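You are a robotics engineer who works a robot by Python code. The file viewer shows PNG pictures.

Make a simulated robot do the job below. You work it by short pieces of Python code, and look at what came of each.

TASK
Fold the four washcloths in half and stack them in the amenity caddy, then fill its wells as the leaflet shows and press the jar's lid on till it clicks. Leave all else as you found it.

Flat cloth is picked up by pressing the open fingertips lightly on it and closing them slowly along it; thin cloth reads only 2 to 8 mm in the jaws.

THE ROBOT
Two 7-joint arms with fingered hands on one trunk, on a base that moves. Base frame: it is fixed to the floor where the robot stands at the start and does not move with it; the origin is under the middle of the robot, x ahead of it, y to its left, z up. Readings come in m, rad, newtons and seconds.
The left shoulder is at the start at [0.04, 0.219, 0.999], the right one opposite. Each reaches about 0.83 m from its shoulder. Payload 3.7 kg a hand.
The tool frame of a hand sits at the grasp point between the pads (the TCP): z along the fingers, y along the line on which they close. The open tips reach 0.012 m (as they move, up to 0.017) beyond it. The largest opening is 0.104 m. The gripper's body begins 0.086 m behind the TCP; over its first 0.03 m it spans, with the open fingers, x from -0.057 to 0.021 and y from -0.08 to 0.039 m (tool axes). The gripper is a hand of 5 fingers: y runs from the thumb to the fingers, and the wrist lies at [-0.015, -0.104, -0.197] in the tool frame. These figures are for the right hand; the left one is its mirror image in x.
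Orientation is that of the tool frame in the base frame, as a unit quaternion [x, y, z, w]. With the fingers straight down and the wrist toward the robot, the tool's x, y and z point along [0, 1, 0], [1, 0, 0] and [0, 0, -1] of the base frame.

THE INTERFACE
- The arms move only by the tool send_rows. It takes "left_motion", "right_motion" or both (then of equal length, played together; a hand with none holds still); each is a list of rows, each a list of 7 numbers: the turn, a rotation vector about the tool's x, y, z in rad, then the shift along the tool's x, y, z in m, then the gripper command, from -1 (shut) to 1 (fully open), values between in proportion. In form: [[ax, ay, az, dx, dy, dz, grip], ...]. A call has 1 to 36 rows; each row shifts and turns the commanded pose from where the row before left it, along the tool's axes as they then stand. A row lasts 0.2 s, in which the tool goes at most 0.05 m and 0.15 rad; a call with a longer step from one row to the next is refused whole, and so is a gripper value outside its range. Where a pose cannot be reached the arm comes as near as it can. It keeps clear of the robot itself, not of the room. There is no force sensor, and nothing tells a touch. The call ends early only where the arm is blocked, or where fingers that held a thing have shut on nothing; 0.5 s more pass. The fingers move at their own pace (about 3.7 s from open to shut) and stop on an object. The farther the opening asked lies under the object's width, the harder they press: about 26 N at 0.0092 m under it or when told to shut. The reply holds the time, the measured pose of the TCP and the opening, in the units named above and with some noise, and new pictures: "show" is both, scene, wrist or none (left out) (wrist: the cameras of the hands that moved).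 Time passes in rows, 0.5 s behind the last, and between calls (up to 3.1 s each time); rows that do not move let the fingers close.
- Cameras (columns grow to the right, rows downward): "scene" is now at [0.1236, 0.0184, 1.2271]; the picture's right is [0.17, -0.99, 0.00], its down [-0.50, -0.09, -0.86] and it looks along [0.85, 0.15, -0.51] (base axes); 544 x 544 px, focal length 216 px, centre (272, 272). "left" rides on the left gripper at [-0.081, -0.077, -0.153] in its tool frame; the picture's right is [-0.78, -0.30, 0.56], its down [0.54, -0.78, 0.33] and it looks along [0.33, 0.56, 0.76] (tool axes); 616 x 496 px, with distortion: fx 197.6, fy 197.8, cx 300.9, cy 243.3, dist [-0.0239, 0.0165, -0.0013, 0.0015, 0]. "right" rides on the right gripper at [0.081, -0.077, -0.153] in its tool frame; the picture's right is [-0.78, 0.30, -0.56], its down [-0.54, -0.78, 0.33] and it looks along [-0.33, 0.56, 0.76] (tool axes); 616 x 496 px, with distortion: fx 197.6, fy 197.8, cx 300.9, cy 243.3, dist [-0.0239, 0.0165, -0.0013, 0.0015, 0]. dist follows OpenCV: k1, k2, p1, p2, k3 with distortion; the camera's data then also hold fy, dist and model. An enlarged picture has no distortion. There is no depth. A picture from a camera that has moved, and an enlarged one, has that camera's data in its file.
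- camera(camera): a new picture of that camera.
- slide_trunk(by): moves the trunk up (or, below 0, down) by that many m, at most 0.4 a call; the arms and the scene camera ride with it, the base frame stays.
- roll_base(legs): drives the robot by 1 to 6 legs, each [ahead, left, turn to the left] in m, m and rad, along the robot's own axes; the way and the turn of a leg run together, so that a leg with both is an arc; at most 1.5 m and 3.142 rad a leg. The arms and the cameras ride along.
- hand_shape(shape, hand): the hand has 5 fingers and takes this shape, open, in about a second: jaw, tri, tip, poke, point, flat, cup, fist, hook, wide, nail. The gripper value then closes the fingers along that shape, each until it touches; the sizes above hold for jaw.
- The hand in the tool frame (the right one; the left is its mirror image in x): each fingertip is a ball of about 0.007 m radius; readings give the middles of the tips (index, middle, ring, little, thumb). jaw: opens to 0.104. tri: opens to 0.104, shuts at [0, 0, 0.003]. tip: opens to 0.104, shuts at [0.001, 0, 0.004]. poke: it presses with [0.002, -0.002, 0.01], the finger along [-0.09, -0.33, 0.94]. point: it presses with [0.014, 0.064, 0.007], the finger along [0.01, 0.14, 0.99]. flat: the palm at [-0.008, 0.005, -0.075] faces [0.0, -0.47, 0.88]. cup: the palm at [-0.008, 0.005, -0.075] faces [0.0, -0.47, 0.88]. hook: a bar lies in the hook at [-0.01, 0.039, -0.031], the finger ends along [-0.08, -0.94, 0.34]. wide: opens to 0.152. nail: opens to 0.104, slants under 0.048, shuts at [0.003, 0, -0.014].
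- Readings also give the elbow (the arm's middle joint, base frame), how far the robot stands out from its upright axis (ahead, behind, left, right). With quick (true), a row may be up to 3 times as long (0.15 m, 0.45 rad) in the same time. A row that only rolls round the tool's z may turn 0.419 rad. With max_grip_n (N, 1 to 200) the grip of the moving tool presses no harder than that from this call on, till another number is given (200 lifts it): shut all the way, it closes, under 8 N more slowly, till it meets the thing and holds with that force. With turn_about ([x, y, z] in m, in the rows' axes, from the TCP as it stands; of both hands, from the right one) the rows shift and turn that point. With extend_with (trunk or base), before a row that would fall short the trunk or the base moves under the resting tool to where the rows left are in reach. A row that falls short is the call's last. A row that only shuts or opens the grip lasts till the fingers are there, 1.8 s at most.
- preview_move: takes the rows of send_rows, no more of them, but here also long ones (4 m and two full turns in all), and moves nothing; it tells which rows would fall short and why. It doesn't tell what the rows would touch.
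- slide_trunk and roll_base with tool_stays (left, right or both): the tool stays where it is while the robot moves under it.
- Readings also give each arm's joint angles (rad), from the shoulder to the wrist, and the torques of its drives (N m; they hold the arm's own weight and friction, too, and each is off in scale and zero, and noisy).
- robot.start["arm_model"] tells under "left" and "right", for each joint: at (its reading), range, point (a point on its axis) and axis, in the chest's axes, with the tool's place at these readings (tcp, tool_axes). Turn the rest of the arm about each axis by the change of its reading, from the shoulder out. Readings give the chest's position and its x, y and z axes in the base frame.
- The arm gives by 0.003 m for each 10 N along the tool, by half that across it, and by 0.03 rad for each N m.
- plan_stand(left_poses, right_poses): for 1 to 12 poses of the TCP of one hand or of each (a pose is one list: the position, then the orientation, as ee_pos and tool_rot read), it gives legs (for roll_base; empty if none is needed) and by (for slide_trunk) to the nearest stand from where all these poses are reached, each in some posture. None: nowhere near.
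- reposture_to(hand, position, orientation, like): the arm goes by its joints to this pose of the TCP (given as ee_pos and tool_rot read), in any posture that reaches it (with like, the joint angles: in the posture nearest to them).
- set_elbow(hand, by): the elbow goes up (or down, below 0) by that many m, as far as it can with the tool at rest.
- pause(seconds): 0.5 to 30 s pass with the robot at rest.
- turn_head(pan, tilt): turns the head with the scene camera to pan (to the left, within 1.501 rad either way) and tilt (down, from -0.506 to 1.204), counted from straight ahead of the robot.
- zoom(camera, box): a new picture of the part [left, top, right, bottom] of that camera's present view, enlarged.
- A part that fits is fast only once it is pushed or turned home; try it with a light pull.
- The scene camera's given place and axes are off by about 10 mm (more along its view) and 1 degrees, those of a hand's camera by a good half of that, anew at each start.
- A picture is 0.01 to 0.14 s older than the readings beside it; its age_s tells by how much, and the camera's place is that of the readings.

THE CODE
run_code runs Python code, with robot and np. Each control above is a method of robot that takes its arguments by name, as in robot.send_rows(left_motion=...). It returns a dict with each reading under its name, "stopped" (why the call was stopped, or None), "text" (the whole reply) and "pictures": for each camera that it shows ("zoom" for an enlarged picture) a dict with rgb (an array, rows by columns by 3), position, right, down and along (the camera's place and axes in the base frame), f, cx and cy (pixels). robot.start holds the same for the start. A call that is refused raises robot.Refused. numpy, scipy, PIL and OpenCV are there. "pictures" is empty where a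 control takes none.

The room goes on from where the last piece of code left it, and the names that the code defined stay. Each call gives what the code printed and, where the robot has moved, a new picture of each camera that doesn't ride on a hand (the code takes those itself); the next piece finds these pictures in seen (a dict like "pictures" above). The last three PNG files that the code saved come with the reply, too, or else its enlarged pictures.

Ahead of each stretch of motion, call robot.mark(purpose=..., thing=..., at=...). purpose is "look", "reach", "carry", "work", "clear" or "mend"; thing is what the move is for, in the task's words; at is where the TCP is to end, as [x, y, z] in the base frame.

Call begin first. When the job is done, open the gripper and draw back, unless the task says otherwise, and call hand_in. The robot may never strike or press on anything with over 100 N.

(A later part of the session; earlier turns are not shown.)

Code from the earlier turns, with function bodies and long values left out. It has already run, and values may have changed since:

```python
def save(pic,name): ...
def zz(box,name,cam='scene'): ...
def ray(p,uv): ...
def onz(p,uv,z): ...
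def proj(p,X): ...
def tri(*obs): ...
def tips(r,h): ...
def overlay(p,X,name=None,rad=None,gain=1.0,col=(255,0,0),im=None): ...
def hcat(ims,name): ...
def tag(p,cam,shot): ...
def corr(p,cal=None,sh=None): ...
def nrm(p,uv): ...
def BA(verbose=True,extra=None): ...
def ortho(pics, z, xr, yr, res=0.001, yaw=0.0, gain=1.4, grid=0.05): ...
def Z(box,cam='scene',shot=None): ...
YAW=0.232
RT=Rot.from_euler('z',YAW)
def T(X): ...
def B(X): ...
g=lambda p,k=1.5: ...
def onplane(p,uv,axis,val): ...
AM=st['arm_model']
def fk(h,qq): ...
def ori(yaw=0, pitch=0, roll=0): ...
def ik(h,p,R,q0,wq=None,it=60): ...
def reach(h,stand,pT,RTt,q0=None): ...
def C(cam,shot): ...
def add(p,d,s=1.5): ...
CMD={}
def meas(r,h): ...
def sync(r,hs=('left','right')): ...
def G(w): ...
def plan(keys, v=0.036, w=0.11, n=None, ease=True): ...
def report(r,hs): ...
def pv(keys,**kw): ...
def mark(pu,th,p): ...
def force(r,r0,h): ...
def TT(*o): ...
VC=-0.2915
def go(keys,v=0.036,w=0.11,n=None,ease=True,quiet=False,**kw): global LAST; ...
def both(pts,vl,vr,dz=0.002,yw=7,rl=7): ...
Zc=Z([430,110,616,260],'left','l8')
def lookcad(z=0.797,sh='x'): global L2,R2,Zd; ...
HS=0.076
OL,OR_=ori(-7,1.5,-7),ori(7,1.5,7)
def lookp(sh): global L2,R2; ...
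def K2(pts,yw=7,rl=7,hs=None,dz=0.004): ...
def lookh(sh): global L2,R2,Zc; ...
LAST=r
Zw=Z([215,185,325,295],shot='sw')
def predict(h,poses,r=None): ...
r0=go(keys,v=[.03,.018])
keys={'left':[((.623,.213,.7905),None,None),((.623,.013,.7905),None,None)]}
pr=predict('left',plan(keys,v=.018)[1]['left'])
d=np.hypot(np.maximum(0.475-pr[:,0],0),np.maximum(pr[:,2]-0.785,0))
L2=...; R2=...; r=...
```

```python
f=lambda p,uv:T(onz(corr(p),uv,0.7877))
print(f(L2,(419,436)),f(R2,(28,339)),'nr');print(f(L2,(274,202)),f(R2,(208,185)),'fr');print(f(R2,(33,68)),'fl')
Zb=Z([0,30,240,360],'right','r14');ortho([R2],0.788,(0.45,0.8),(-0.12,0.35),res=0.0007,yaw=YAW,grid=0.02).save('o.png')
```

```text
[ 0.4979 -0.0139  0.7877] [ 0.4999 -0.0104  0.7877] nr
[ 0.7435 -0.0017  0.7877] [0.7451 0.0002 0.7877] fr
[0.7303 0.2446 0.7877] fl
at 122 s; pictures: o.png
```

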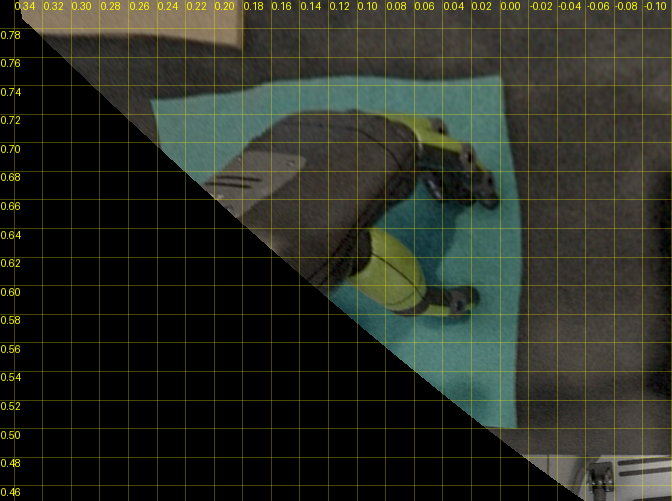

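```python
def chk(keys,**kw):
    poses=plan(keys,**kw)[1]
    for h in keys:
        pr=predict(h,poses[h]);e=pr[:,:3]
        dh=np.linalg.norm(e-np.c_[np.clip(e[:,0],.27,.40),np.full(len(e),.42),np.full(len(e),1.02)],axis=1)
        dt=np.hypot(np.maximum(0.475-e[:,0],0),np.maximum(e[:,2]-0.785,0))
        lo,hi=np.array(AM[h]['range']).T;mg=np.minimum(pr[:,4:]-lo,hi-pr[:,4:]).min(0)
        print(h,'handle %.3f table %.3f maxv %.3f ikerr %.4f'%(dh.min(),dt.min(),e[:,1].max(),pr[:,3].max()),'end elbow',np.round(e[-1],2),'margins',np.round(mg,2))
OL3,OR3=ori(-4,1.5,-7),ori(10,1.5,7)
keys={'left':[((.622,.03,.825),None,G(.056)),((.612,.17,.828),OL3,None),((.611,.188,.802),None,None)],
      'right':[((.628,-.15,.915),None,G(.056)),((.62,.005,.86),OR3,None),((.619,.036,.805),None,None)]}
chk(keys,v=[.02,.036,.018]);pv(keys,v=[.02,.036,.018])
mark('reach','teal washcloth',(.615,.112,.793))
r0=go(keys,v=[.02,.036,.018])
r=go({'left':[((.611,.188,.7905),None,None)],'right':[((.619,.036,.7945),None,None)]},n=[2],max_grip_n=10)
print(force(r,r0,'left'),force(r,r0,'right'))
lookp('15')
```

```text
left handle 0.179 table 0.089 maxv 0.343 ikerr 0.0000 end elbow [0.27 0.34 0.85] margins [1.5  1.04 2.01 0.25 1.75 0.25 2.22]
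right handle 0.751 table 0.206 maxv -0.309 ikerr 0.0000 end elbow [ 0.58 -0.31  0.99] margins [1.28 0.36 1.01 0.34 1.7  0.31 1.29]
11 rows: every row is in reach
left fingertips at the last pose, as now bent (base frame): [[0.586, 0.321, 0.8], [0.584, 0.338, 0.798], [0.581, 0.355, 0.798], [0.58, 0.372, 0.81], [0.519, 0.318, 0.798]]
right fingertips at the last pose, as now bent (base frame): [[0.622, 0.195, 0.803], [0.629, 0.18, 0.8], [0.636, 0.164, 0.802], [0.645, 0.15, 0.813], [0.563, 0.163, 0.801]]
left p [0.6121 0.1871 0.8022] err [ 1.1 -0.9  0.2] rot [ 0.1  0.2 -0.5] w 0.0554 elb [0.28 0.34 0.85] q [0.36, 1.01, -0.07, 2.14, 1.09, -1.46, 0.43]
right p [0.6187 0.0344 0.8048] err [-0.3 -1.6 -0.2] rot [-0.  -0.1 -0. ] w 0.0545 elb [ 0.58 -0.31  0.99] q [1.55, -0.03, -1.56, 1.73, 0.87, -1.55, 1.72]
t 125.1 stopped None chest z 0.9998
left p [0.6118 0.1866 0.7931] err [ 0.8 -1.4  2.6] rot [ 0.2  0.1 -0.3] w 0.0554 elb [0.27 0.34 0.85] q [0.33, 1.01, -0.07, 2.14, 1.07, -1.43, 0.42]
right p [0.619  0.0341 0.7964] err [ 0.  -1.9  1.9] rot [ 0.1 -0.3 -0. ] w 0.0545 elb [ 0.58 -0.31  0.99] q [1.53, -0.03, -1.57, 1.73, 0.84, -1.54, 1.73]
t 126.0 stopped None chest z 0.9999
[0.4 0.7 4. ] [ 0.3 -1.6  4.9]
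at 126 s; pictures: scene, b.png, a.png
```

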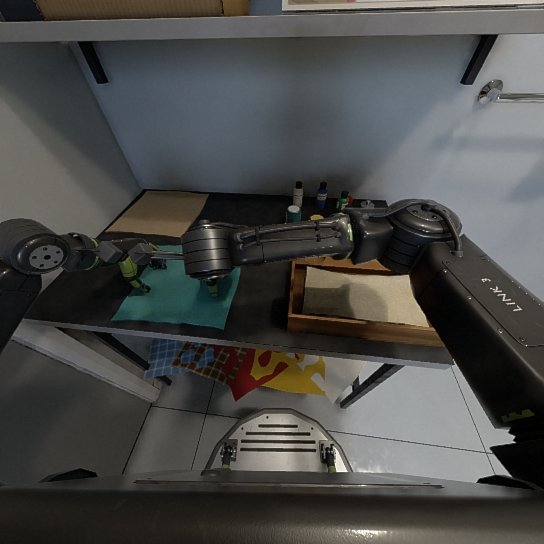

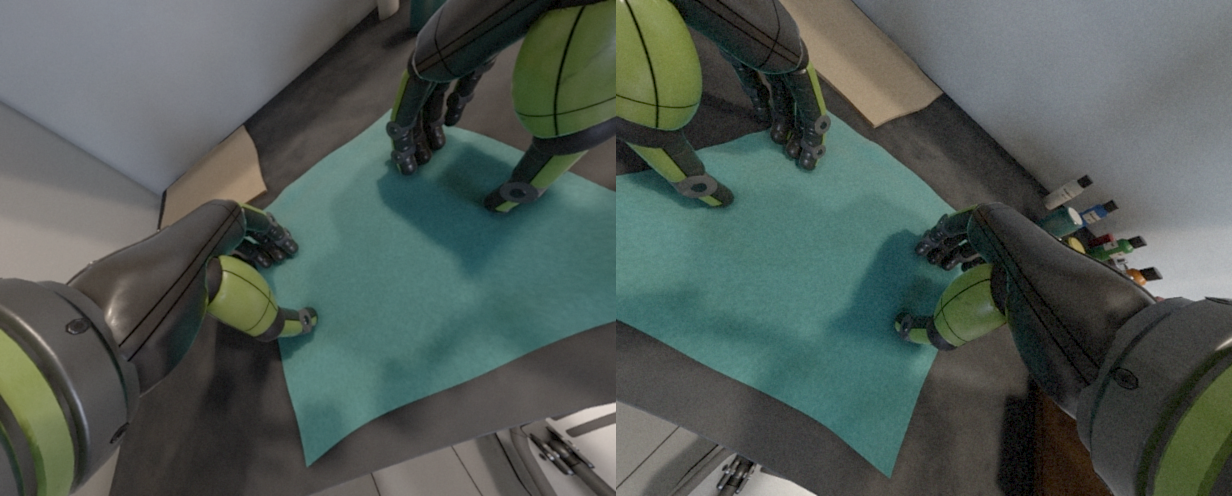

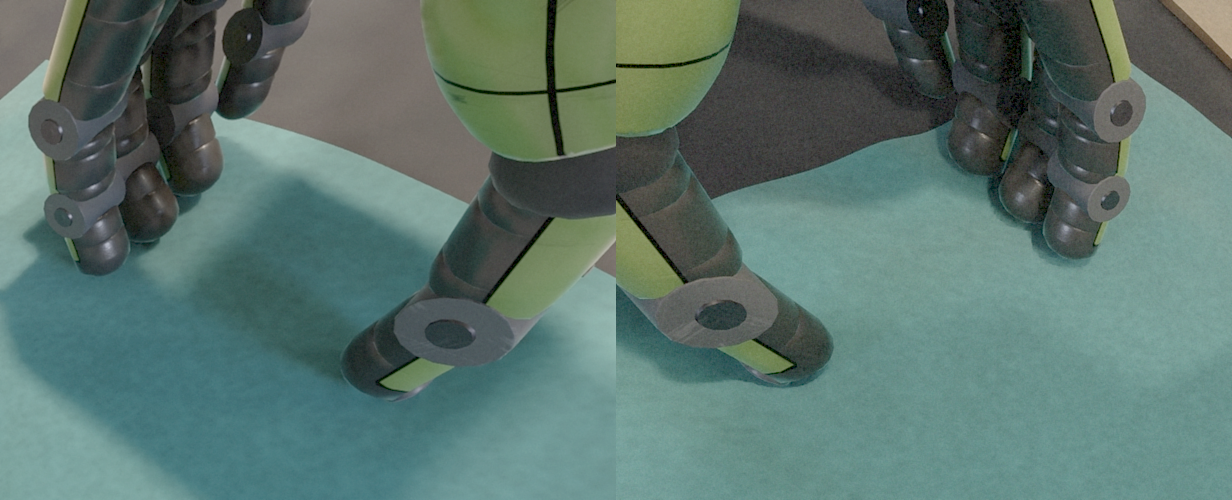

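```python
mark('work','fold the teal washcloth',(.615,.112,.825))
r=go({'left':[(None,None,G(.014))],'right':[(None,None,G(.014))]},n=[10],max_grip_n=10)
r=go({'left':[((.611,.188,.792),None,-1),(None,None,-1),((.611,.188,.823),None,None)],'right':[((.619,.036,.7955),None,-1),(None,None,-1),((.619,.036,.827),None,None)]},n=[1,5,4],max_grip_n=8)
print(r['left_fingertips'],r['right_fingertips'])
lookp('16')
```

```text
left p [0.6132 0.1865 0.792 ] err [ 2.2 -1.5  1.5] rot [ 0.1 -0.  -0.6] w 0.0188 elb [0.27 0.34 0.84] q [0.33, 1.01, -0.07, 2.14, 1.07, -1.43, 0.42]
right p [0.6209 0.035  0.7966] err [ 1.9 -1.   2.1] rot [ 0.2 -0.5 -0. ] w 0.0198 elb [ 0.58 -0.31  0.99] q [1.53, -0.03, -1.57, 1.72, 0.84, -1.54, 1.73]
t 128.7 stopped None chest z 0.9998
left p [0.6119 0.1867 0.8228] err [ 0.9 -1.3 -0.2] rot [ 0.2  0.2 -0.4] w 0.0092 elb [0.28 0.34 0.86] q [0.44, 1.02, -0.08, 2.14, 1.13, -1.51, 0.45]
right p [0.6195 0.0344 0.8269] err [ 0.5 -1.6 -0.1] rot [ 0.1 -0.  -0. ] w 0.0139 elb [ 0.58 -0.31  1.  ] q [1.57, -0.03, -1.51, 1.72, 0.9, -1.58, 1.7]
t 131.3 stopped None chest z 0.9998
[[-0.0058, 0.0108, 0.0037], [0.0112, 0.0112, 0.0027], [0.0274, 0.0071, 0.0004], [0.042, 0.0093, -0.0121], [-0.0005, -0.0053, 0.0018]] [[0.0048, 0.0113, 0.0038], [-0.0114, 0.0117, 0.0025], [-0.0281, 0.0092, 0.0007], [-0.0436, 0.0114, -0.0123], [0.0007, -0.0071, 0.0012]]
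at 131 s; pictures: scene, b.png, a.png
```

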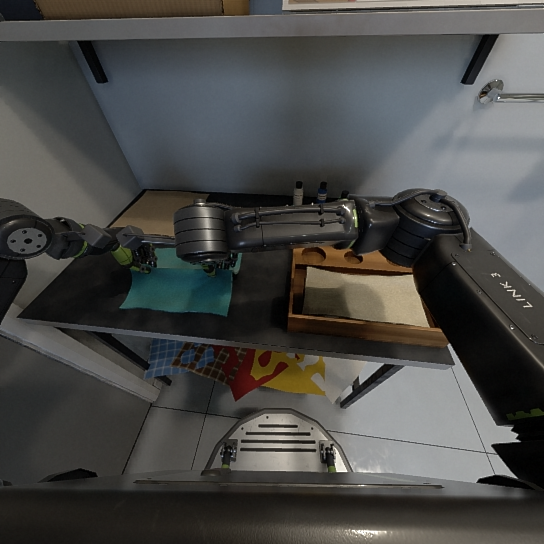

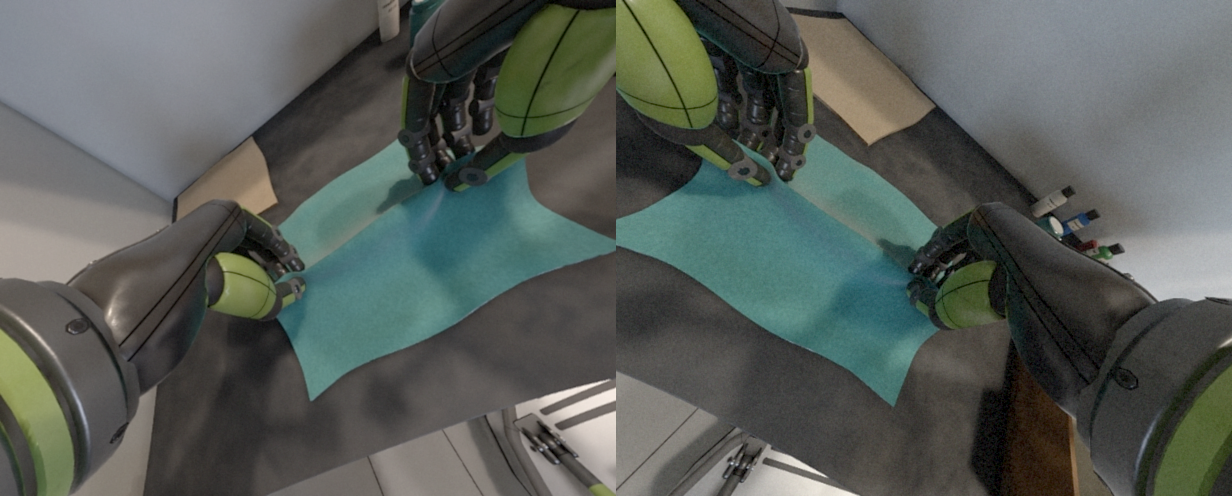

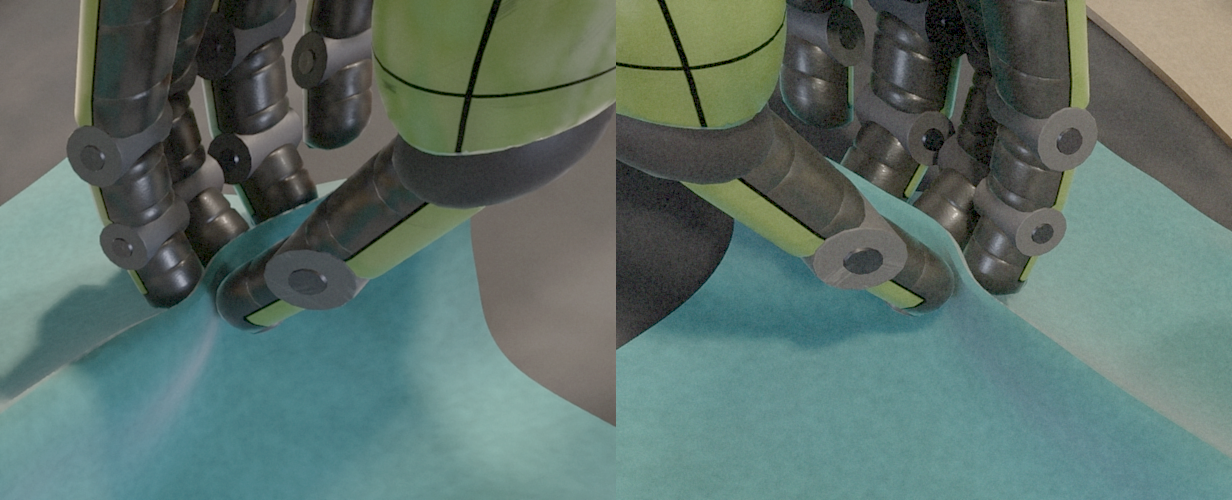

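```python
keys=K2([(.612,.095,.885,0,None),(.605,.03,.965,-2,None),(.585,-.12,.995,-6,None),(.566,VC,.985,-9,None)])
vv=[.016,.025,.034,.03]
chk(keys,v=vv);pv(keys,v=vv)
```

```text
left handle 0.143 table 0.153 maxv 0.343 ikerr 0.0028 end elbow [0.54 0.09 1.05] margins [1.27 0.42 1.54 0.38 1.46 0.03 1.51]
right handle 0.750 table 0.222 maxv -0.309 ikerr 0.0000 end elbow [ 0.43 -0.64  1.02] margins [1.18 0.37 1.07 0.29 1.15 0.08 1.31]
21 rows: every row is in reach
left fingertips at the last pose, as now bent (base frame): [[0.61, -0.086, 0.979], [0.608, -0.069, 0.978], [0.603, -0.054, 0.98], [0.605, -0.037, 0.99], [0.593, -0.083, 0.984]]
right fingertips at the last pose, as now bent (base frame): [[0.644, -0.22, 0.985], [0.65, -0.235, 0.983], [0.653, -0.252, 0.983], [0.662, -0.266, 0.994], [0.629, -0.23, 0.989]]
at 131 s; pictures: scene
```

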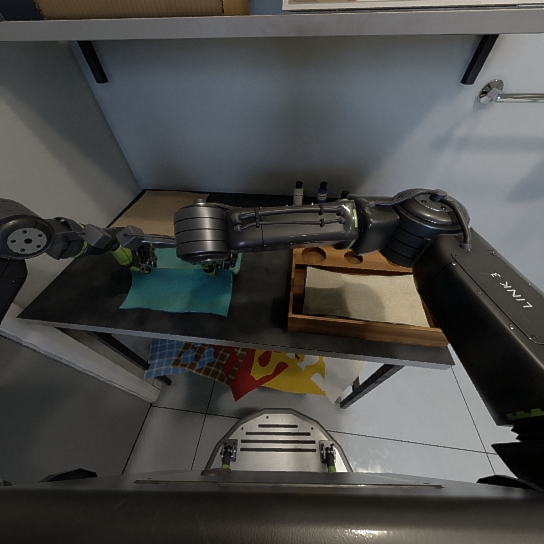

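```python
mark('carry','teal washcloth',(.566,VC,.985))
r=go(keys,v=vv)
lookh('17')
```

```text
left p [ 0.5645 -0.2168  0.9844] err [-1.5 -1.3 -0.6] rot [ 0.   0.2 -0.2] w 0.0076 elb [0.51 0.12 1.12] q [1.94, 0.13, -1.27, 1.82, 1.53, -1.67, 1.54]
right p [ 0.5667 -0.3697  0.9888] err [ 0.7 -2.2 -0.2] rot [-0.2  0.1 -0.1] w 0.0102 elb [ 0.41 -0.65  1.05] q [1.87, 1.22, -1.09, 2.22, 1.76, -1.76, 1.07]
t 136.8 stopped None chest z 0.9995
at 138 s; pictures: scene, b.png, c.png
```

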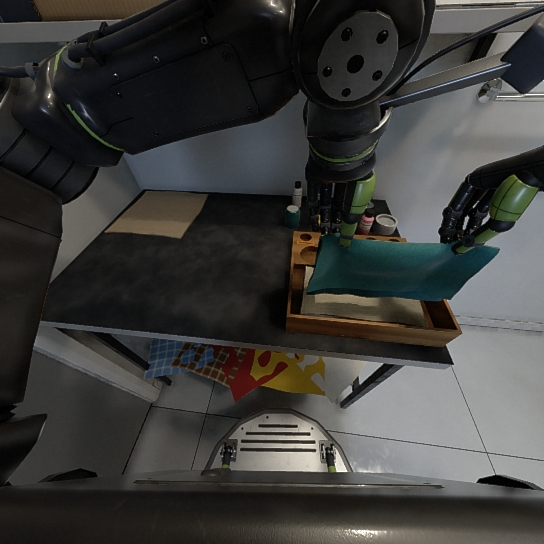

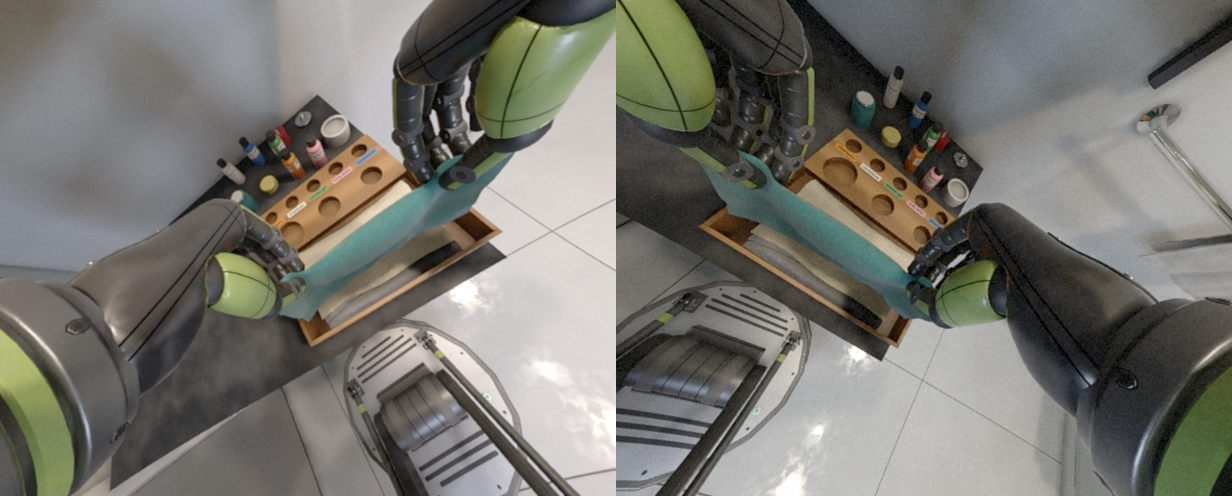

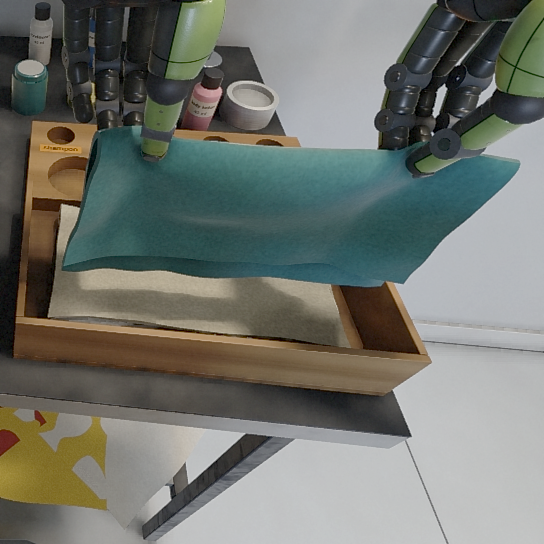

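```python
print(TT((Zc,(404,283)),(L2,(470,208))),TT((Zc,(62,268)),(R2,(112,213))))
keys=K2([(.556,VC,.952,-11,None),(.536,VC,.932,-12,None),(.535,VC,.926,-12,None),(.549,VC,.911,-11,None),(.584,VC,.884,-9,None),(.612,VC,.857,-5,None),(.638,VC,.831,0,None)])
vv=[.016,.012,.003,.012,.013,.013,.013]
pv(keys,v=vv)
mark('carry','teal washcloth',(.638,VC,.831))
r=go(keys,v=vv)
lookcad(0.815)
```

```text
(array([ 0.5498, -0.4165,  0.8825]), [0.0004, 0.0004]) (array([ 0.5365, -0.1717,  0.8868]), [0.0014, 0.0014])
21 rows: every row is in reach
left fingertips at the last pose, as now bent (base frame): [[0.681, -0.07, 0.827], [0.678, -0.053, 0.826], [0.673, -0.037, 0.827], [0.673, -0.021, 0.837], [0.664, -0.066, 0.829]]
right fingertips at the last pose, as now bent (base frame): [[0.714, -0.203, 0.833], [0.72, -0.218, 0.831], [0.722, -0.236, 0.83], [0.729, -0.251, 0.842], [0.699, -0.215, 0.834]]
left p [ 0.6367 -0.2166  0.8302] err [-1.3 -1.1 -0.8] rot [ 0.1  0.3 -0.5] w 0.0076 elb [0.53 0.13 1.03] q [1.67, 0.17, -1.58, 1.9, 1.03, -1.4, 1.6]
right p [ 0.6378 -0.369   0.8345] err [-0.2 -1.5 -0.5] rot [0.3 0.1 0. ] w 0.0102 elb [ 0.39 -0.67  0.99] q [1.44, 1.35, -1.3, 2.34, 1.17, -1.24, 1.06]
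t 142.5 stopped None chest z 0.9985
at 142 s; pictures: scene, b.png, c.png, o.png
```

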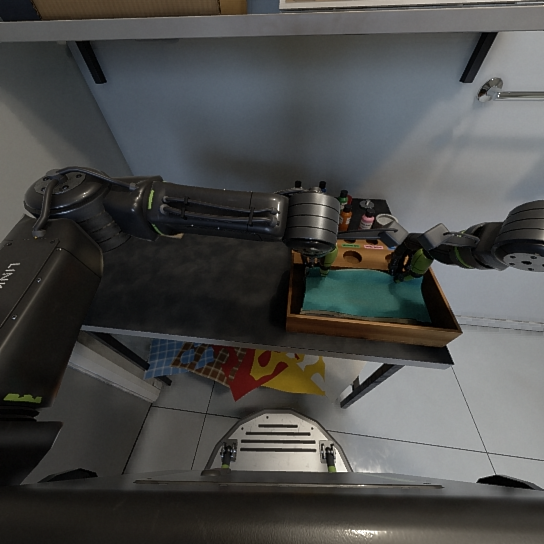

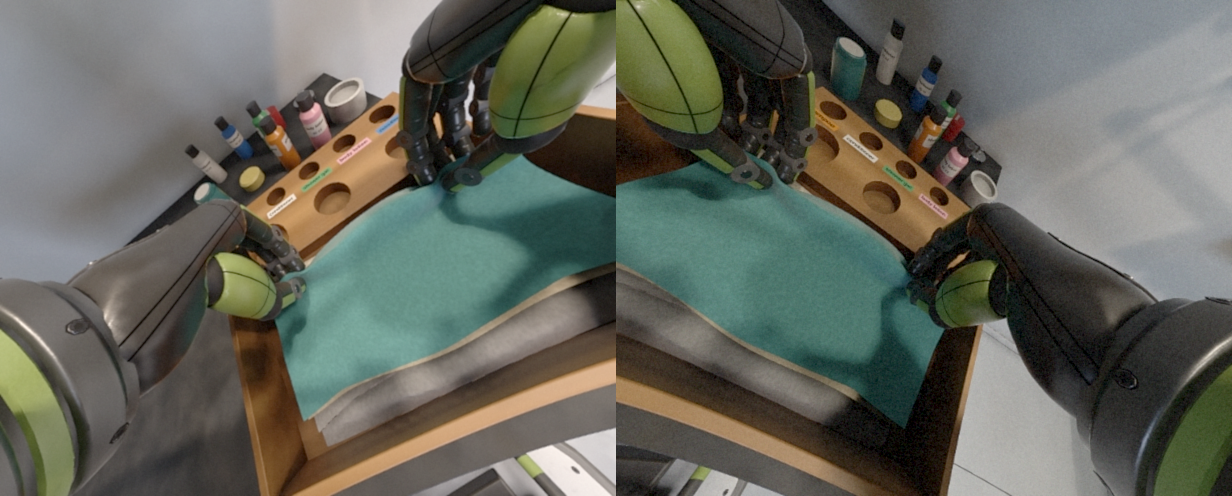

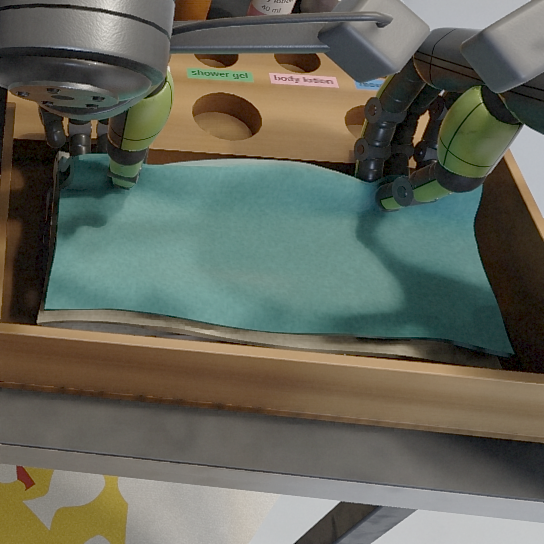

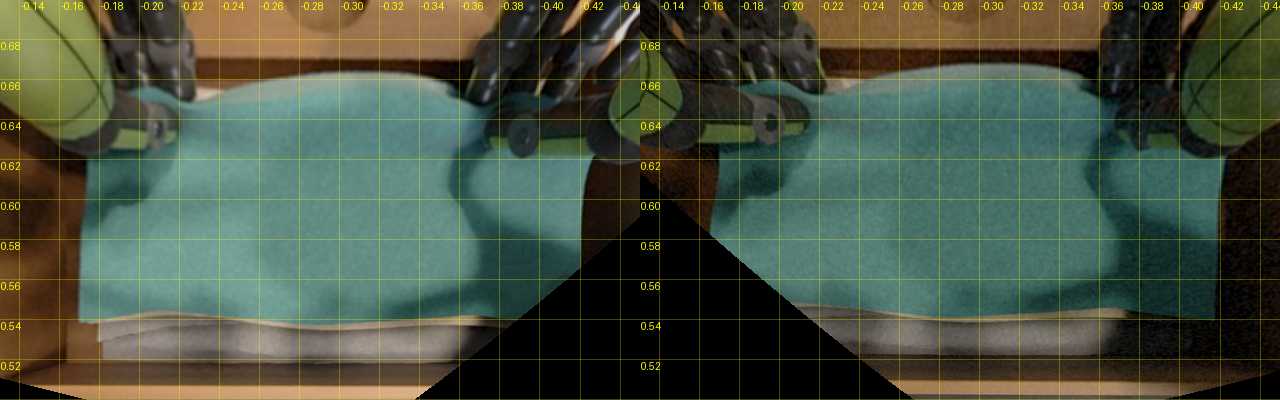

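```python
Ze=Z([292,262,352,322],shot='s1');g(Ze,2.0).save('c.png')
mark('clear','teal washcloth',(.65,VC,.89))
r=go(K2([(.64,VC,.83,None,G(.017)),(.646,VC,.834,None,G(.034)),(.648,VC,.847,None,G(.038))]),n=[2,3,2])
keys={'left':[((.65,VC+HS+.005,.89),OL,G(.046)),((.73,-.02,.89),None,G(.056)),((.79,.18,.845),ori(0,1.5,-7),None),((.805,.215,.802),None,None)],
      'right':[((.648,VC-HS+.005,.894),OR_,G(.046)),((.64,-.27,.915),None,G(.056)),((.635,-.20,.915),None,None),((.635,-.19,.915),None,None)]}
vv=[.025,.04,.04,.018]
chk(keys,v=vv);pv(keys,v=vv)
print(np.round(predict('left',plan(keys,v=vv)[1]['left'])[:,:3],2))
```

```text
left p [ 0.6465 -0.2172  0.8463] err [-1.5 -1.7 -0.7] rot [ 0.2  0.2 -0.5] w 0.0373 elb [0.53 0.13 1.04] q [1.69, 0.17, -1.56, 1.86, 1.06, -1.41, 1.56]
right p [ 0.6482 -0.3697  0.8504] err [ 0.2 -2.2 -0.6] rot [0.3 0.1 0. ] w 0.0386 elb [ 0.39 -0.66  1.  ] q [1.51, 1.33, -1.33, 2.29, 1.22, -1.26, 1.03]
t 144.5 stopped None chest z 0.9997
left handle 0.100 table 0.214 maxv 0.321 ikerr 0.0000 end elbow [0.41 0.32 0.99] margins [1.21 0.59 1.04 0.63 1.45 0.57 1.47]
right handle 0.959 table 0.231 maxv -0.528 ikerr 0.0000 end elbow [ 0.54 -0.53  1.04] margins [1.25 1.07 1.24 0.23 1.56 0.38 1.5 ]
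18 rows: every row is in reach
left fingertips at the last pose, as now bent (base frame): [[0.762, 0.392, 0.8], [0.759, 0.409, 0.798], [0.756, 0.425, 0.8], [0.753, 0.441, 0.81], [0.709, 0.386, 0.798]]
right fingertips at the last pose, as now bent (base frame): [[0.683, -0.026, 0.912], [0.689, -0.041, 0.91], [0.696, -0.057, 0.911], [0.704, -0.072, 0.922], [0.638, -0.049, 0.912]]
[[0.53 0.13 1.05]
 [0.53 0.13 1.06]
 [0.52 0.15 1.06]
 [0.52 0.17 1.06]
 [0.51 0.2  1.05]
 [0.49 0.23 1.05]
 [0.47 0.25 1.04]
 [0.46 0.27 1.04]
 [0.45 0.29 1.03]
 [0.43 0.3  1.03]
 [0.42 0.31 1.02]
 [0.41 0.32 1.02]
 [0.41 0.32 1.01]
 [0.41 0.32 1.01]
 [0.41 0.32 1.  ]
 [0.41 0.32 1.  ]
 [0.41 0.32 0.99]
 [0.41 0.32 0.99]]
at 145 s; pictures: scene, c.png
```

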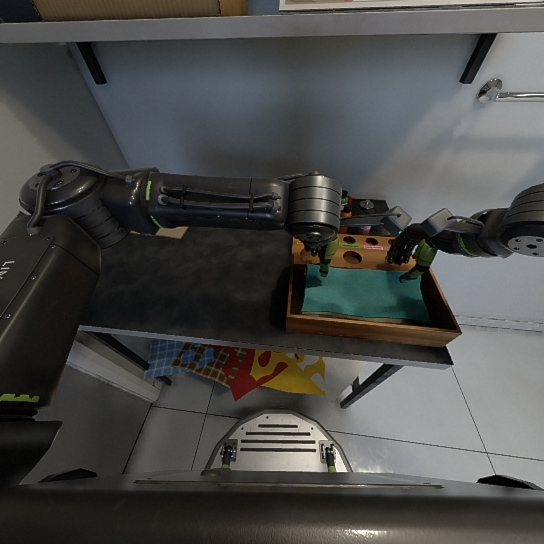

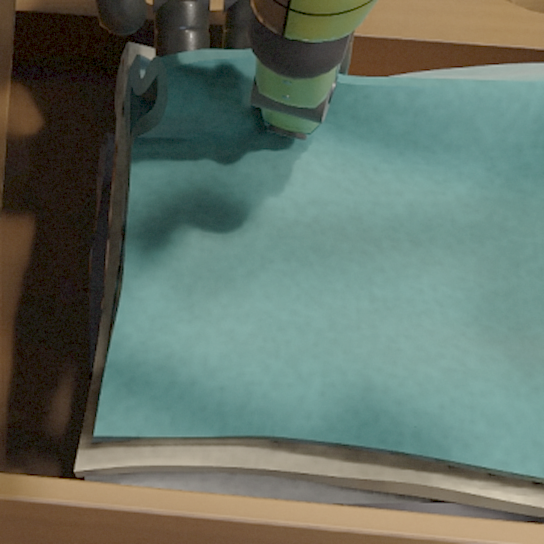

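```python
keys={'left':[((.655,VC+HS+.005,.888),OL,G(.046)),((.78,-.02,.885),None,G(.056)),((.875,.18,.84),None,None),((.888,.213,.801),None,None)],
      'right':[((.648,VC-HS+.005,.894),OR_,G(.046)),((.65,-.27,.915),None,G(.056)),((.66,-.21,.915),None,None),((.66,-.20,.915),None,None)]}
chk(keys,v=vv);pv(keys,v=vv)
mark('reach','brown washcloth',(.888,.213,.79))
r0=go(keys,v=vv)
r=go({'left':[((.888,.213,.7892),None,None)]},n=[2]);print(force(r,r0,'left'))
L2=C('left','l18');R2=C('right','r18');hcat([g(L2),g(R2)],'b.png')
```

```text
left handle 0.170 table 0.199 maxv 0.264 ikerr 0.0000 end elbow [0.49 0.23 0.98] margins [1.21 0.58 1.04 0.54 1.23 0.58 1.47]
right handle 0.967 table 0.231 maxv -0.536 ikerr 0.0000 end elbow [ 0.54 -0.54  1.04] margins [1.27 1.1  1.24 0.23 1.56 0.43 1.59]
17 rows: every row is in reach
left fingertips at the last pose, as now bent (base frame): [[0.843, 0.406, 0.799], [0.842, 0.422, 0.797], [0.841, 0.439, 0.799], [0.84, 0.455, 0.809], [0.79, 0.406, 0.798]]
right fingertips at the last pose, as now bent (base frame): [[0.71, -0.03, 0.912], [0.716, -0.045, 0.91], [0.723, -0.061, 0.911], [0.73, -0.076, 0.922], [0.664, -0.053, 0.912]]
left p [0.8893 0.211  0.8008] err [ 1.3 -2.  -0.2] rot [-0.   0.2 -0.5] w 0.0554 elb [0.49 0.23 0.98] q [1.49, 0.52, -1.33, 0.6, 1.6, -0.99, -0.2]
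right p [ 0.6604 -0.2011  0.9146] err [ 0.4 -1.1 -0.4] rot [-0.2 -0.1 -0.1] w 0.0548 elb [ 0.54 -0.54  1.04] q [1.7, 0.7, -1.32, 2.14, 1.18, -1.58, 1.41]
t 148.9 stopped None chest z 0.9982
left p [0.8892 0.211  0.792 ] err [ 1.2 -2.   2.8] rot [ 0.   0.1 -0.4] w 0.0558 elb [0.49 0.23 0.98] q [1.48, 0.52, -1.32, 0.59, 1.6, -0.97, -0.21]
t 149.8 stopped None chest z 0.9982
[0.7 0.4 3.3]
at 150 s; pictures: scene, b.png
```

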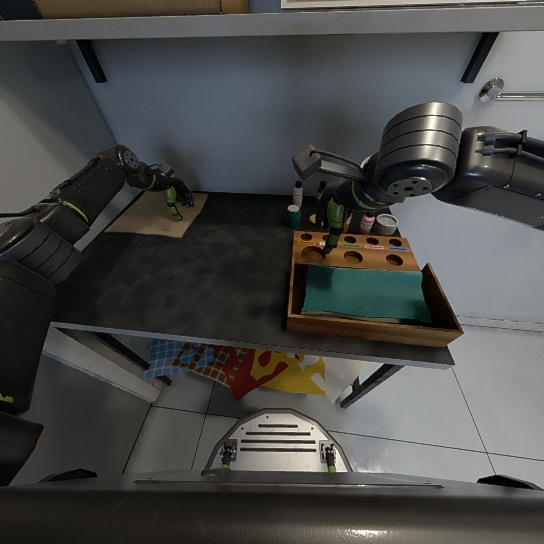

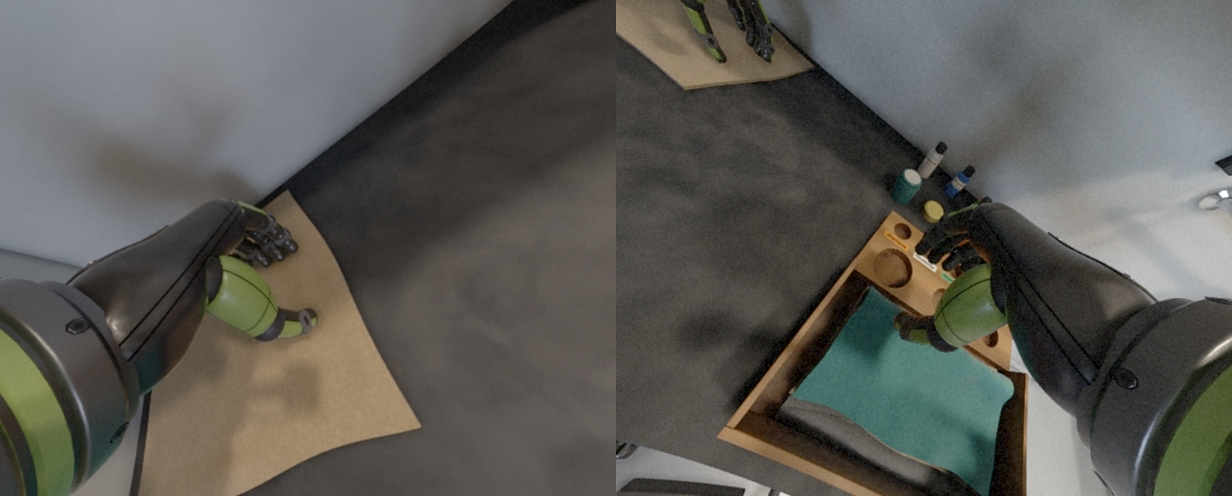

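```python
keys={'left':[((.874,-.035,.7892),None,None)]}
chk(keys,v=.018)
mark('work','slide the brown washcloth clear of the wall',(.874,-.035,.79))
r=go(keys,v=.018)
L2=C('left','l19');R2=C('right','r19');hcat([g(L2),g(R2)],'b.png')
Zt=Z([150,160,310,270],shot='s1');hcat([ortho([Zt],0.788,(0.7,1.05),(-0.12,0.25),res=0.0007,yaw=YAW,grid=0.02),ortho([R2],0.788,(0.7,1.05),(-0.12,0.25),res=0.0007,yaw=YAW,grid=0.02)],'o.png')
```

```text
left handle 0.208 table 0.188 maxv 0.238 ikerr 0.0000 end elbow [0.52 0.17 0.98] margins [1.46 0.72 1.05 0.61 1.28 1.05 2.37]
left p [ 0.8745 -0.0348  0.7916] err [0.5 0.2 2.4] rot [ 0.3 -0.1 -0.3] w 0.0564 elb [0.52 0.17 0.99] q [1.54, 0.32, -1.56, 1.05, 1.26, -0.93, 0.64]
t 153.1 stopped None chest z 0.9984
at 153 s; pictures: scene, b.png, o.png
```

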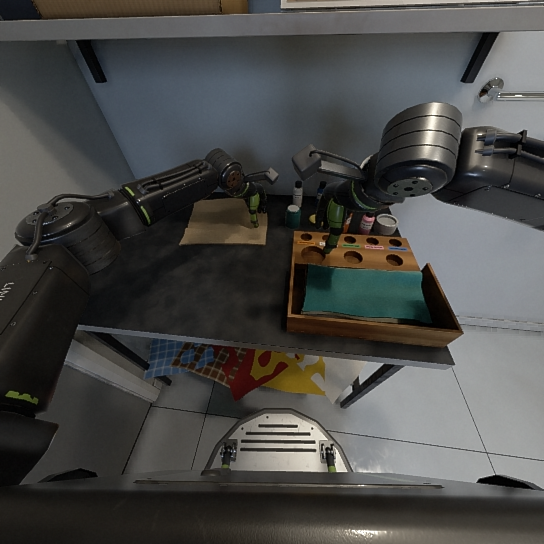

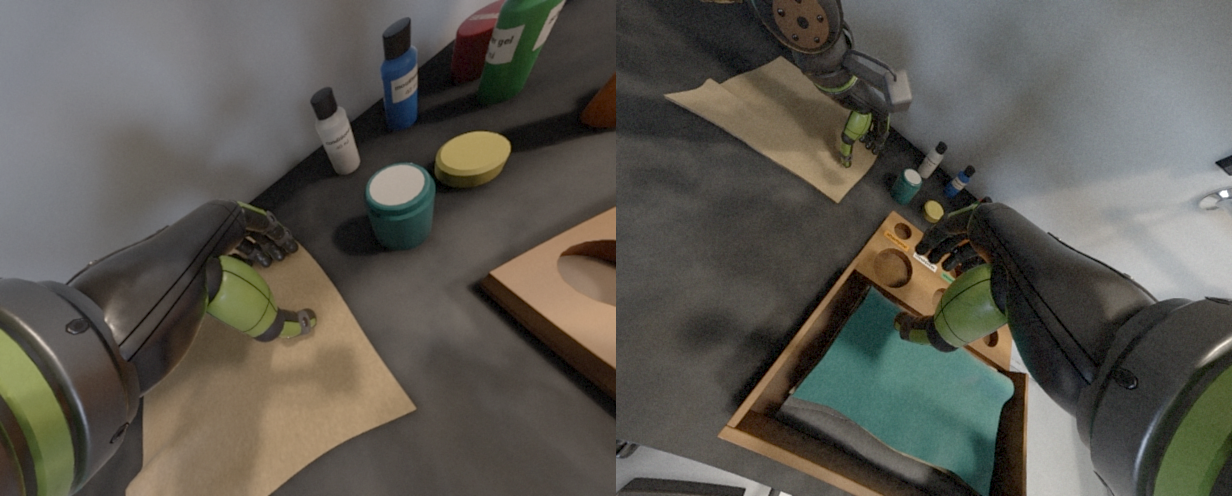

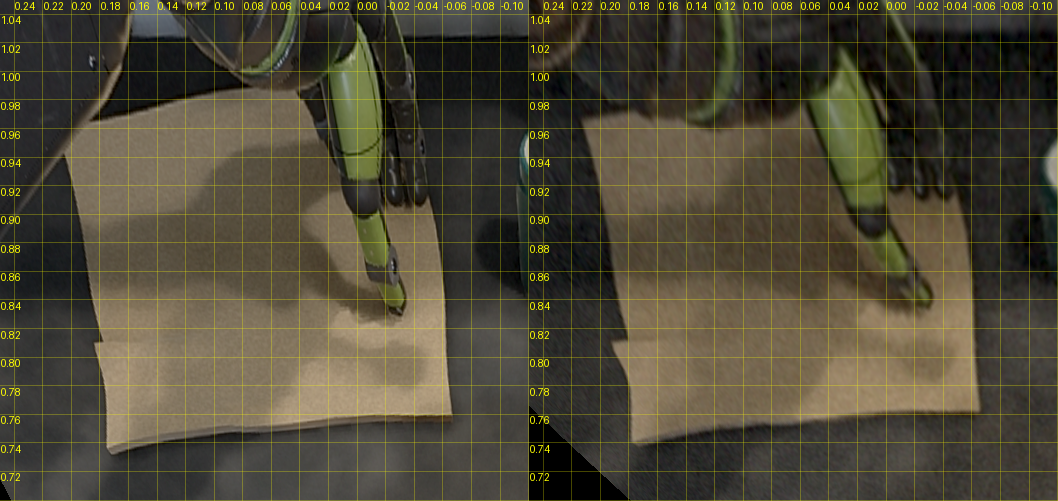

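```python
OL3,OR3=ori(1.5,1.5,-7),ori(15.5,1.5,7)
keys={'left':[((.873,-.02,.828),None,None),((.852,.125,.835),OL3,None),((.8495,.143,.812),None,None)],
      'right':[((.68,-.18,.915),None,None),((.835,-.035,.87),OR3,None),((.8745,-.007,.815),None,None)]}
vv=[.02,.036,.018]
chk(keys,v=vv);pv(keys,v=vv)
po=plan(keys,v=vv)[1]
cam=lambda h,x:x[0]+x[1].apply([0.081 if h=='right' else -0.081,-0.077,-0.153])
print(np.round([np.linalg.norm(cam('left',a)-cam('right',b)) for a,b in zip(po['left'],po['right'])],3))
mark('reach','brown washcloth',(.862,.068,.793))
r0=go(keys,v=vv)
lookp('20')
hcat([ortho([L2],0.788,(0.7,1.05),(-0.12,0.25),res=0.0007,yaw=YAW,grid=0.02),ortho([R2],0.788,(0.7,1.05),(-0.12,0.25),res=0.0007,yaw=YAW,grid=0.02)],'o.png')
```

```text
left handle 0.160 table 0.207 maxv 0.275 ikerr 0.0000 end elbow [0.46 0.27 0.99] margins [1.37 0.73 1.02 1.02 1.53 1.01 2.37]
right handle 0.722 table 0.206 maxv -0.281 ikerr 0.0000 end elbow [ 0.57 -0.28  0.99] margins [1.27 0.27 1.14 0.4  1.69 0.43 1.59]
15 rows: every row is in reach
left fingertips at the last pose, as now bent (base frame): [[0.83, 0.335, 0.81], [0.826, 0.351, 0.809], [0.823, 0.368, 0.81], [0.82, 0.385, 0.82], [0.76, 0.324, 0.808]]
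right fingertips at the last pose, as now bent (base frame): [[0.881, 0.215, 0.812], [0.889, 0.2, 0.81], [0.897, 0.185, 0.812], [0.906, 0.173, 0.822], [0.821, 0.176, 0.812]]
[0.256 0.246 0.232 0.219 0.205 0.183 0.158 0.132 0.108 0.089 0.075 0.065 0.057 0.052 0.05  0.049]
left p [0.8504 0.1413 0.8122] err [ 0.9 -1.7  0.2] rot [-0.1 -0.1 -0.5] w 0.0551 elb [0.46 0.28 1.  ] q [1.55, 0.69, -1.51, 1.2, 1.32, -0.95, 0.54]
right p [ 0.8747 -0.0076  0.8147] err [ 0.2 -0.6 -0.3] rot [-0.3 -0.  -0.1] w 0.0548 elb [ 0.57 -0.29  0.99] q [1.53, -0.11, -1.41, 0.67, 1.09, -1.03, 0.72]
t 157.0 stopped None chest z 0.9984
at 157 s; pictures: scene, b.png, a.png, o.png
```

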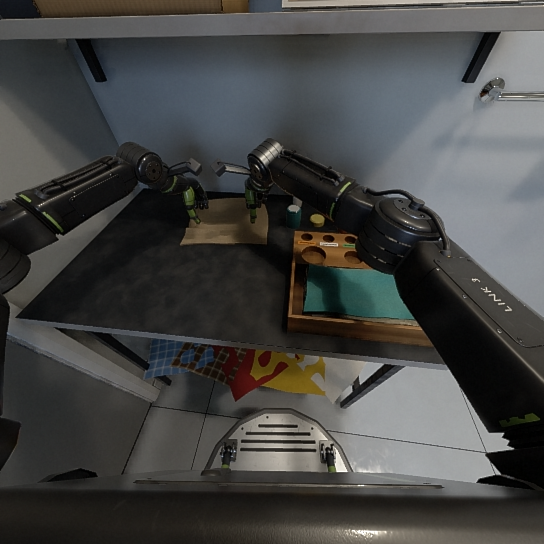

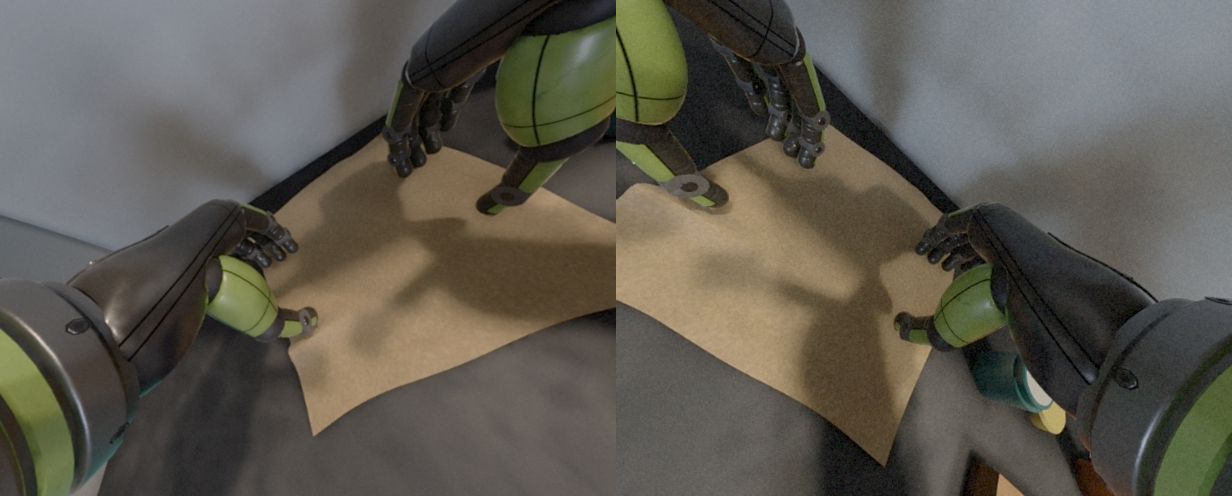

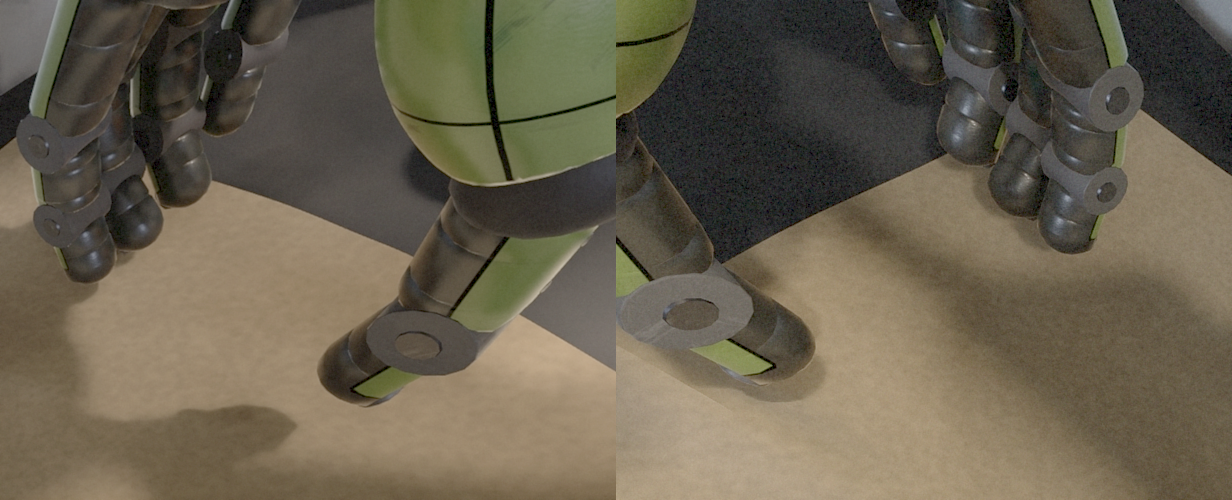

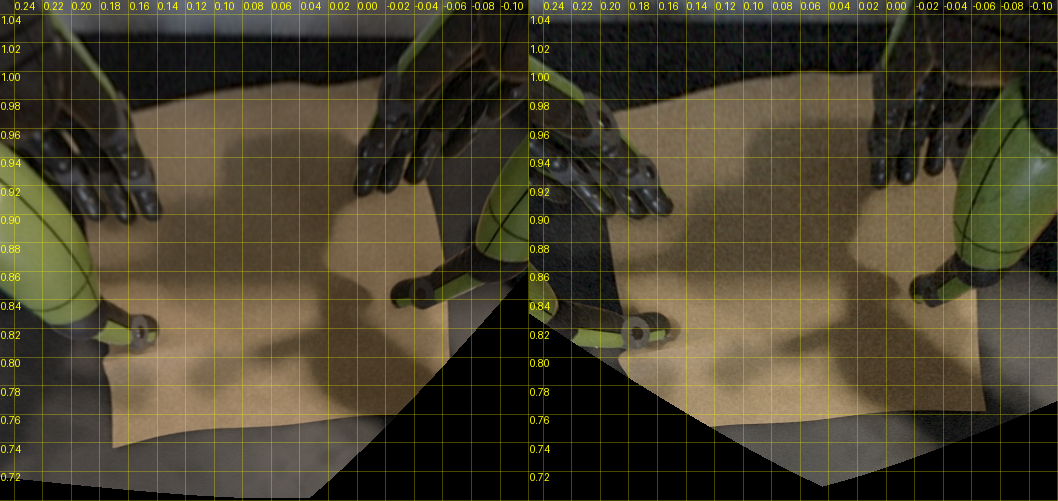

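```python
r=go({'left':[((.851,.143,.80),None,None),((.851,.143,.789),None,None)],'right':[((.876,-.007,.805),None,None),((.876,-.007,.7948),None,None)]},n=[1,2],max_grip_n=10)
print(force(r,r0,'left'),force(r,r0,'right'))
el=meas(r,'left')[0][2]-CMD['left'][0][2];er=meas(r,'right')[0][2]-CMD['right'][0][2]
if 0.0014<el<0.0045 and 0.0014<er<0.0045:
    mark('work','fold the brown washcloth',(.863,.068,.825))
    r=go({'left':[(None,None,G(.014))],'right':[(None,None,G(.014))]},n=[10],max_grip_n=10)
    r=go({'left':[((.851,.143,.7905),None,-1),(None,None,-1),((.851,.143,.822),None,None)],'right':[((.876,-.007,.796),None,-1),(None,None,-1),((.876,-.007,.827),None,None)]},n=[1,5,4],max_grip_n=8)
    print(r['left_fingertips'],r['right_fingertips'])
lookp('21')
```

```text
left p [0.8518 0.1402 0.7918] err [ 0.8 -2.8  2.8] rot [ 0.  -0.2 -0.5] w 0.0554 elb [0.46 0.27 0.98] q [1.51, 0.68, -1.52, 1.19, 1.31, -0.92, 0.54]
right p [ 0.8765 -0.0089  0.7981] err [ 0.5 -1.9  3.3] rot [-0.3 -0.4 -0.1] w 0.0558 elb [ 0.57 -0.29  0.98] q [1.5, -0.12, -1.42, 0.65, 1.07, -1.0, 0.72]
t 158.0 stopped None chest z 0.9987
[-0.6  0.4  4.6] [-0.2 -2.5  6.3]
left p [0.8522 0.1407 0.7911] err [ 1.2 -2.3  2.1] rot [ 0.1 -0.4 -0.6] w 0.0191 elb [0.46 0.27 0.98] q [1.51, 0.68, -1.52, 1.19, 1.3, -0.91, 0.54]
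right p [ 0.8775 -0.0083  0.7975] err [ 1.5 -1.3  2.7] rot [-0.2 -0.6  0. ] w 0.0211 elb [ 0.57 -0.29  0.98] q [1.5, -0.12, -1.42, 0.66, 1.07, -1.0, 0.72]
t 162.1 stopped None chest z 0.9986
left p [0.8511 0.1402 0.8222] err [ 0.1 -2.8  0.2] rot [ 0.  -0.2 -0.5] w 0.0079 elb [0.46 0.27 1.  ] q [1.56, 0.68, -1.49, 1.2, 1.32, -0.98, 0.53]
right p [ 0.8764 -0.009   0.8264] err [ 0.4 -2.  -0.6] rot [-0.3  0.1  0.1] w 0.0149 elb [ 0.57 -0.28  1.  ] q [1.55, -0.12, -1.38, 0.64, 1.1, -1.05, 0.69]
t 164.9 stopped None chest z 0.9985
[[-0.0069, 0.0111, 0.0049], [0.0115, 0.0109, 0.0031], [0.0276, 0.0071, 0.0], [0.0425, 0.0094, -0.0124], [-0.0012, -0.0059, 0.0005]] [[0.0053, 0.0109, 0.0026], [-0.0108, 0.0147, 0.0036], [-0.0274, 0.0101, 0.0008], [-0.0432, 0.0121, -0.0117], [0.0011, -0.0069, 0.0003]]
at 165 s; pictures: scene, b.png, a.png
```

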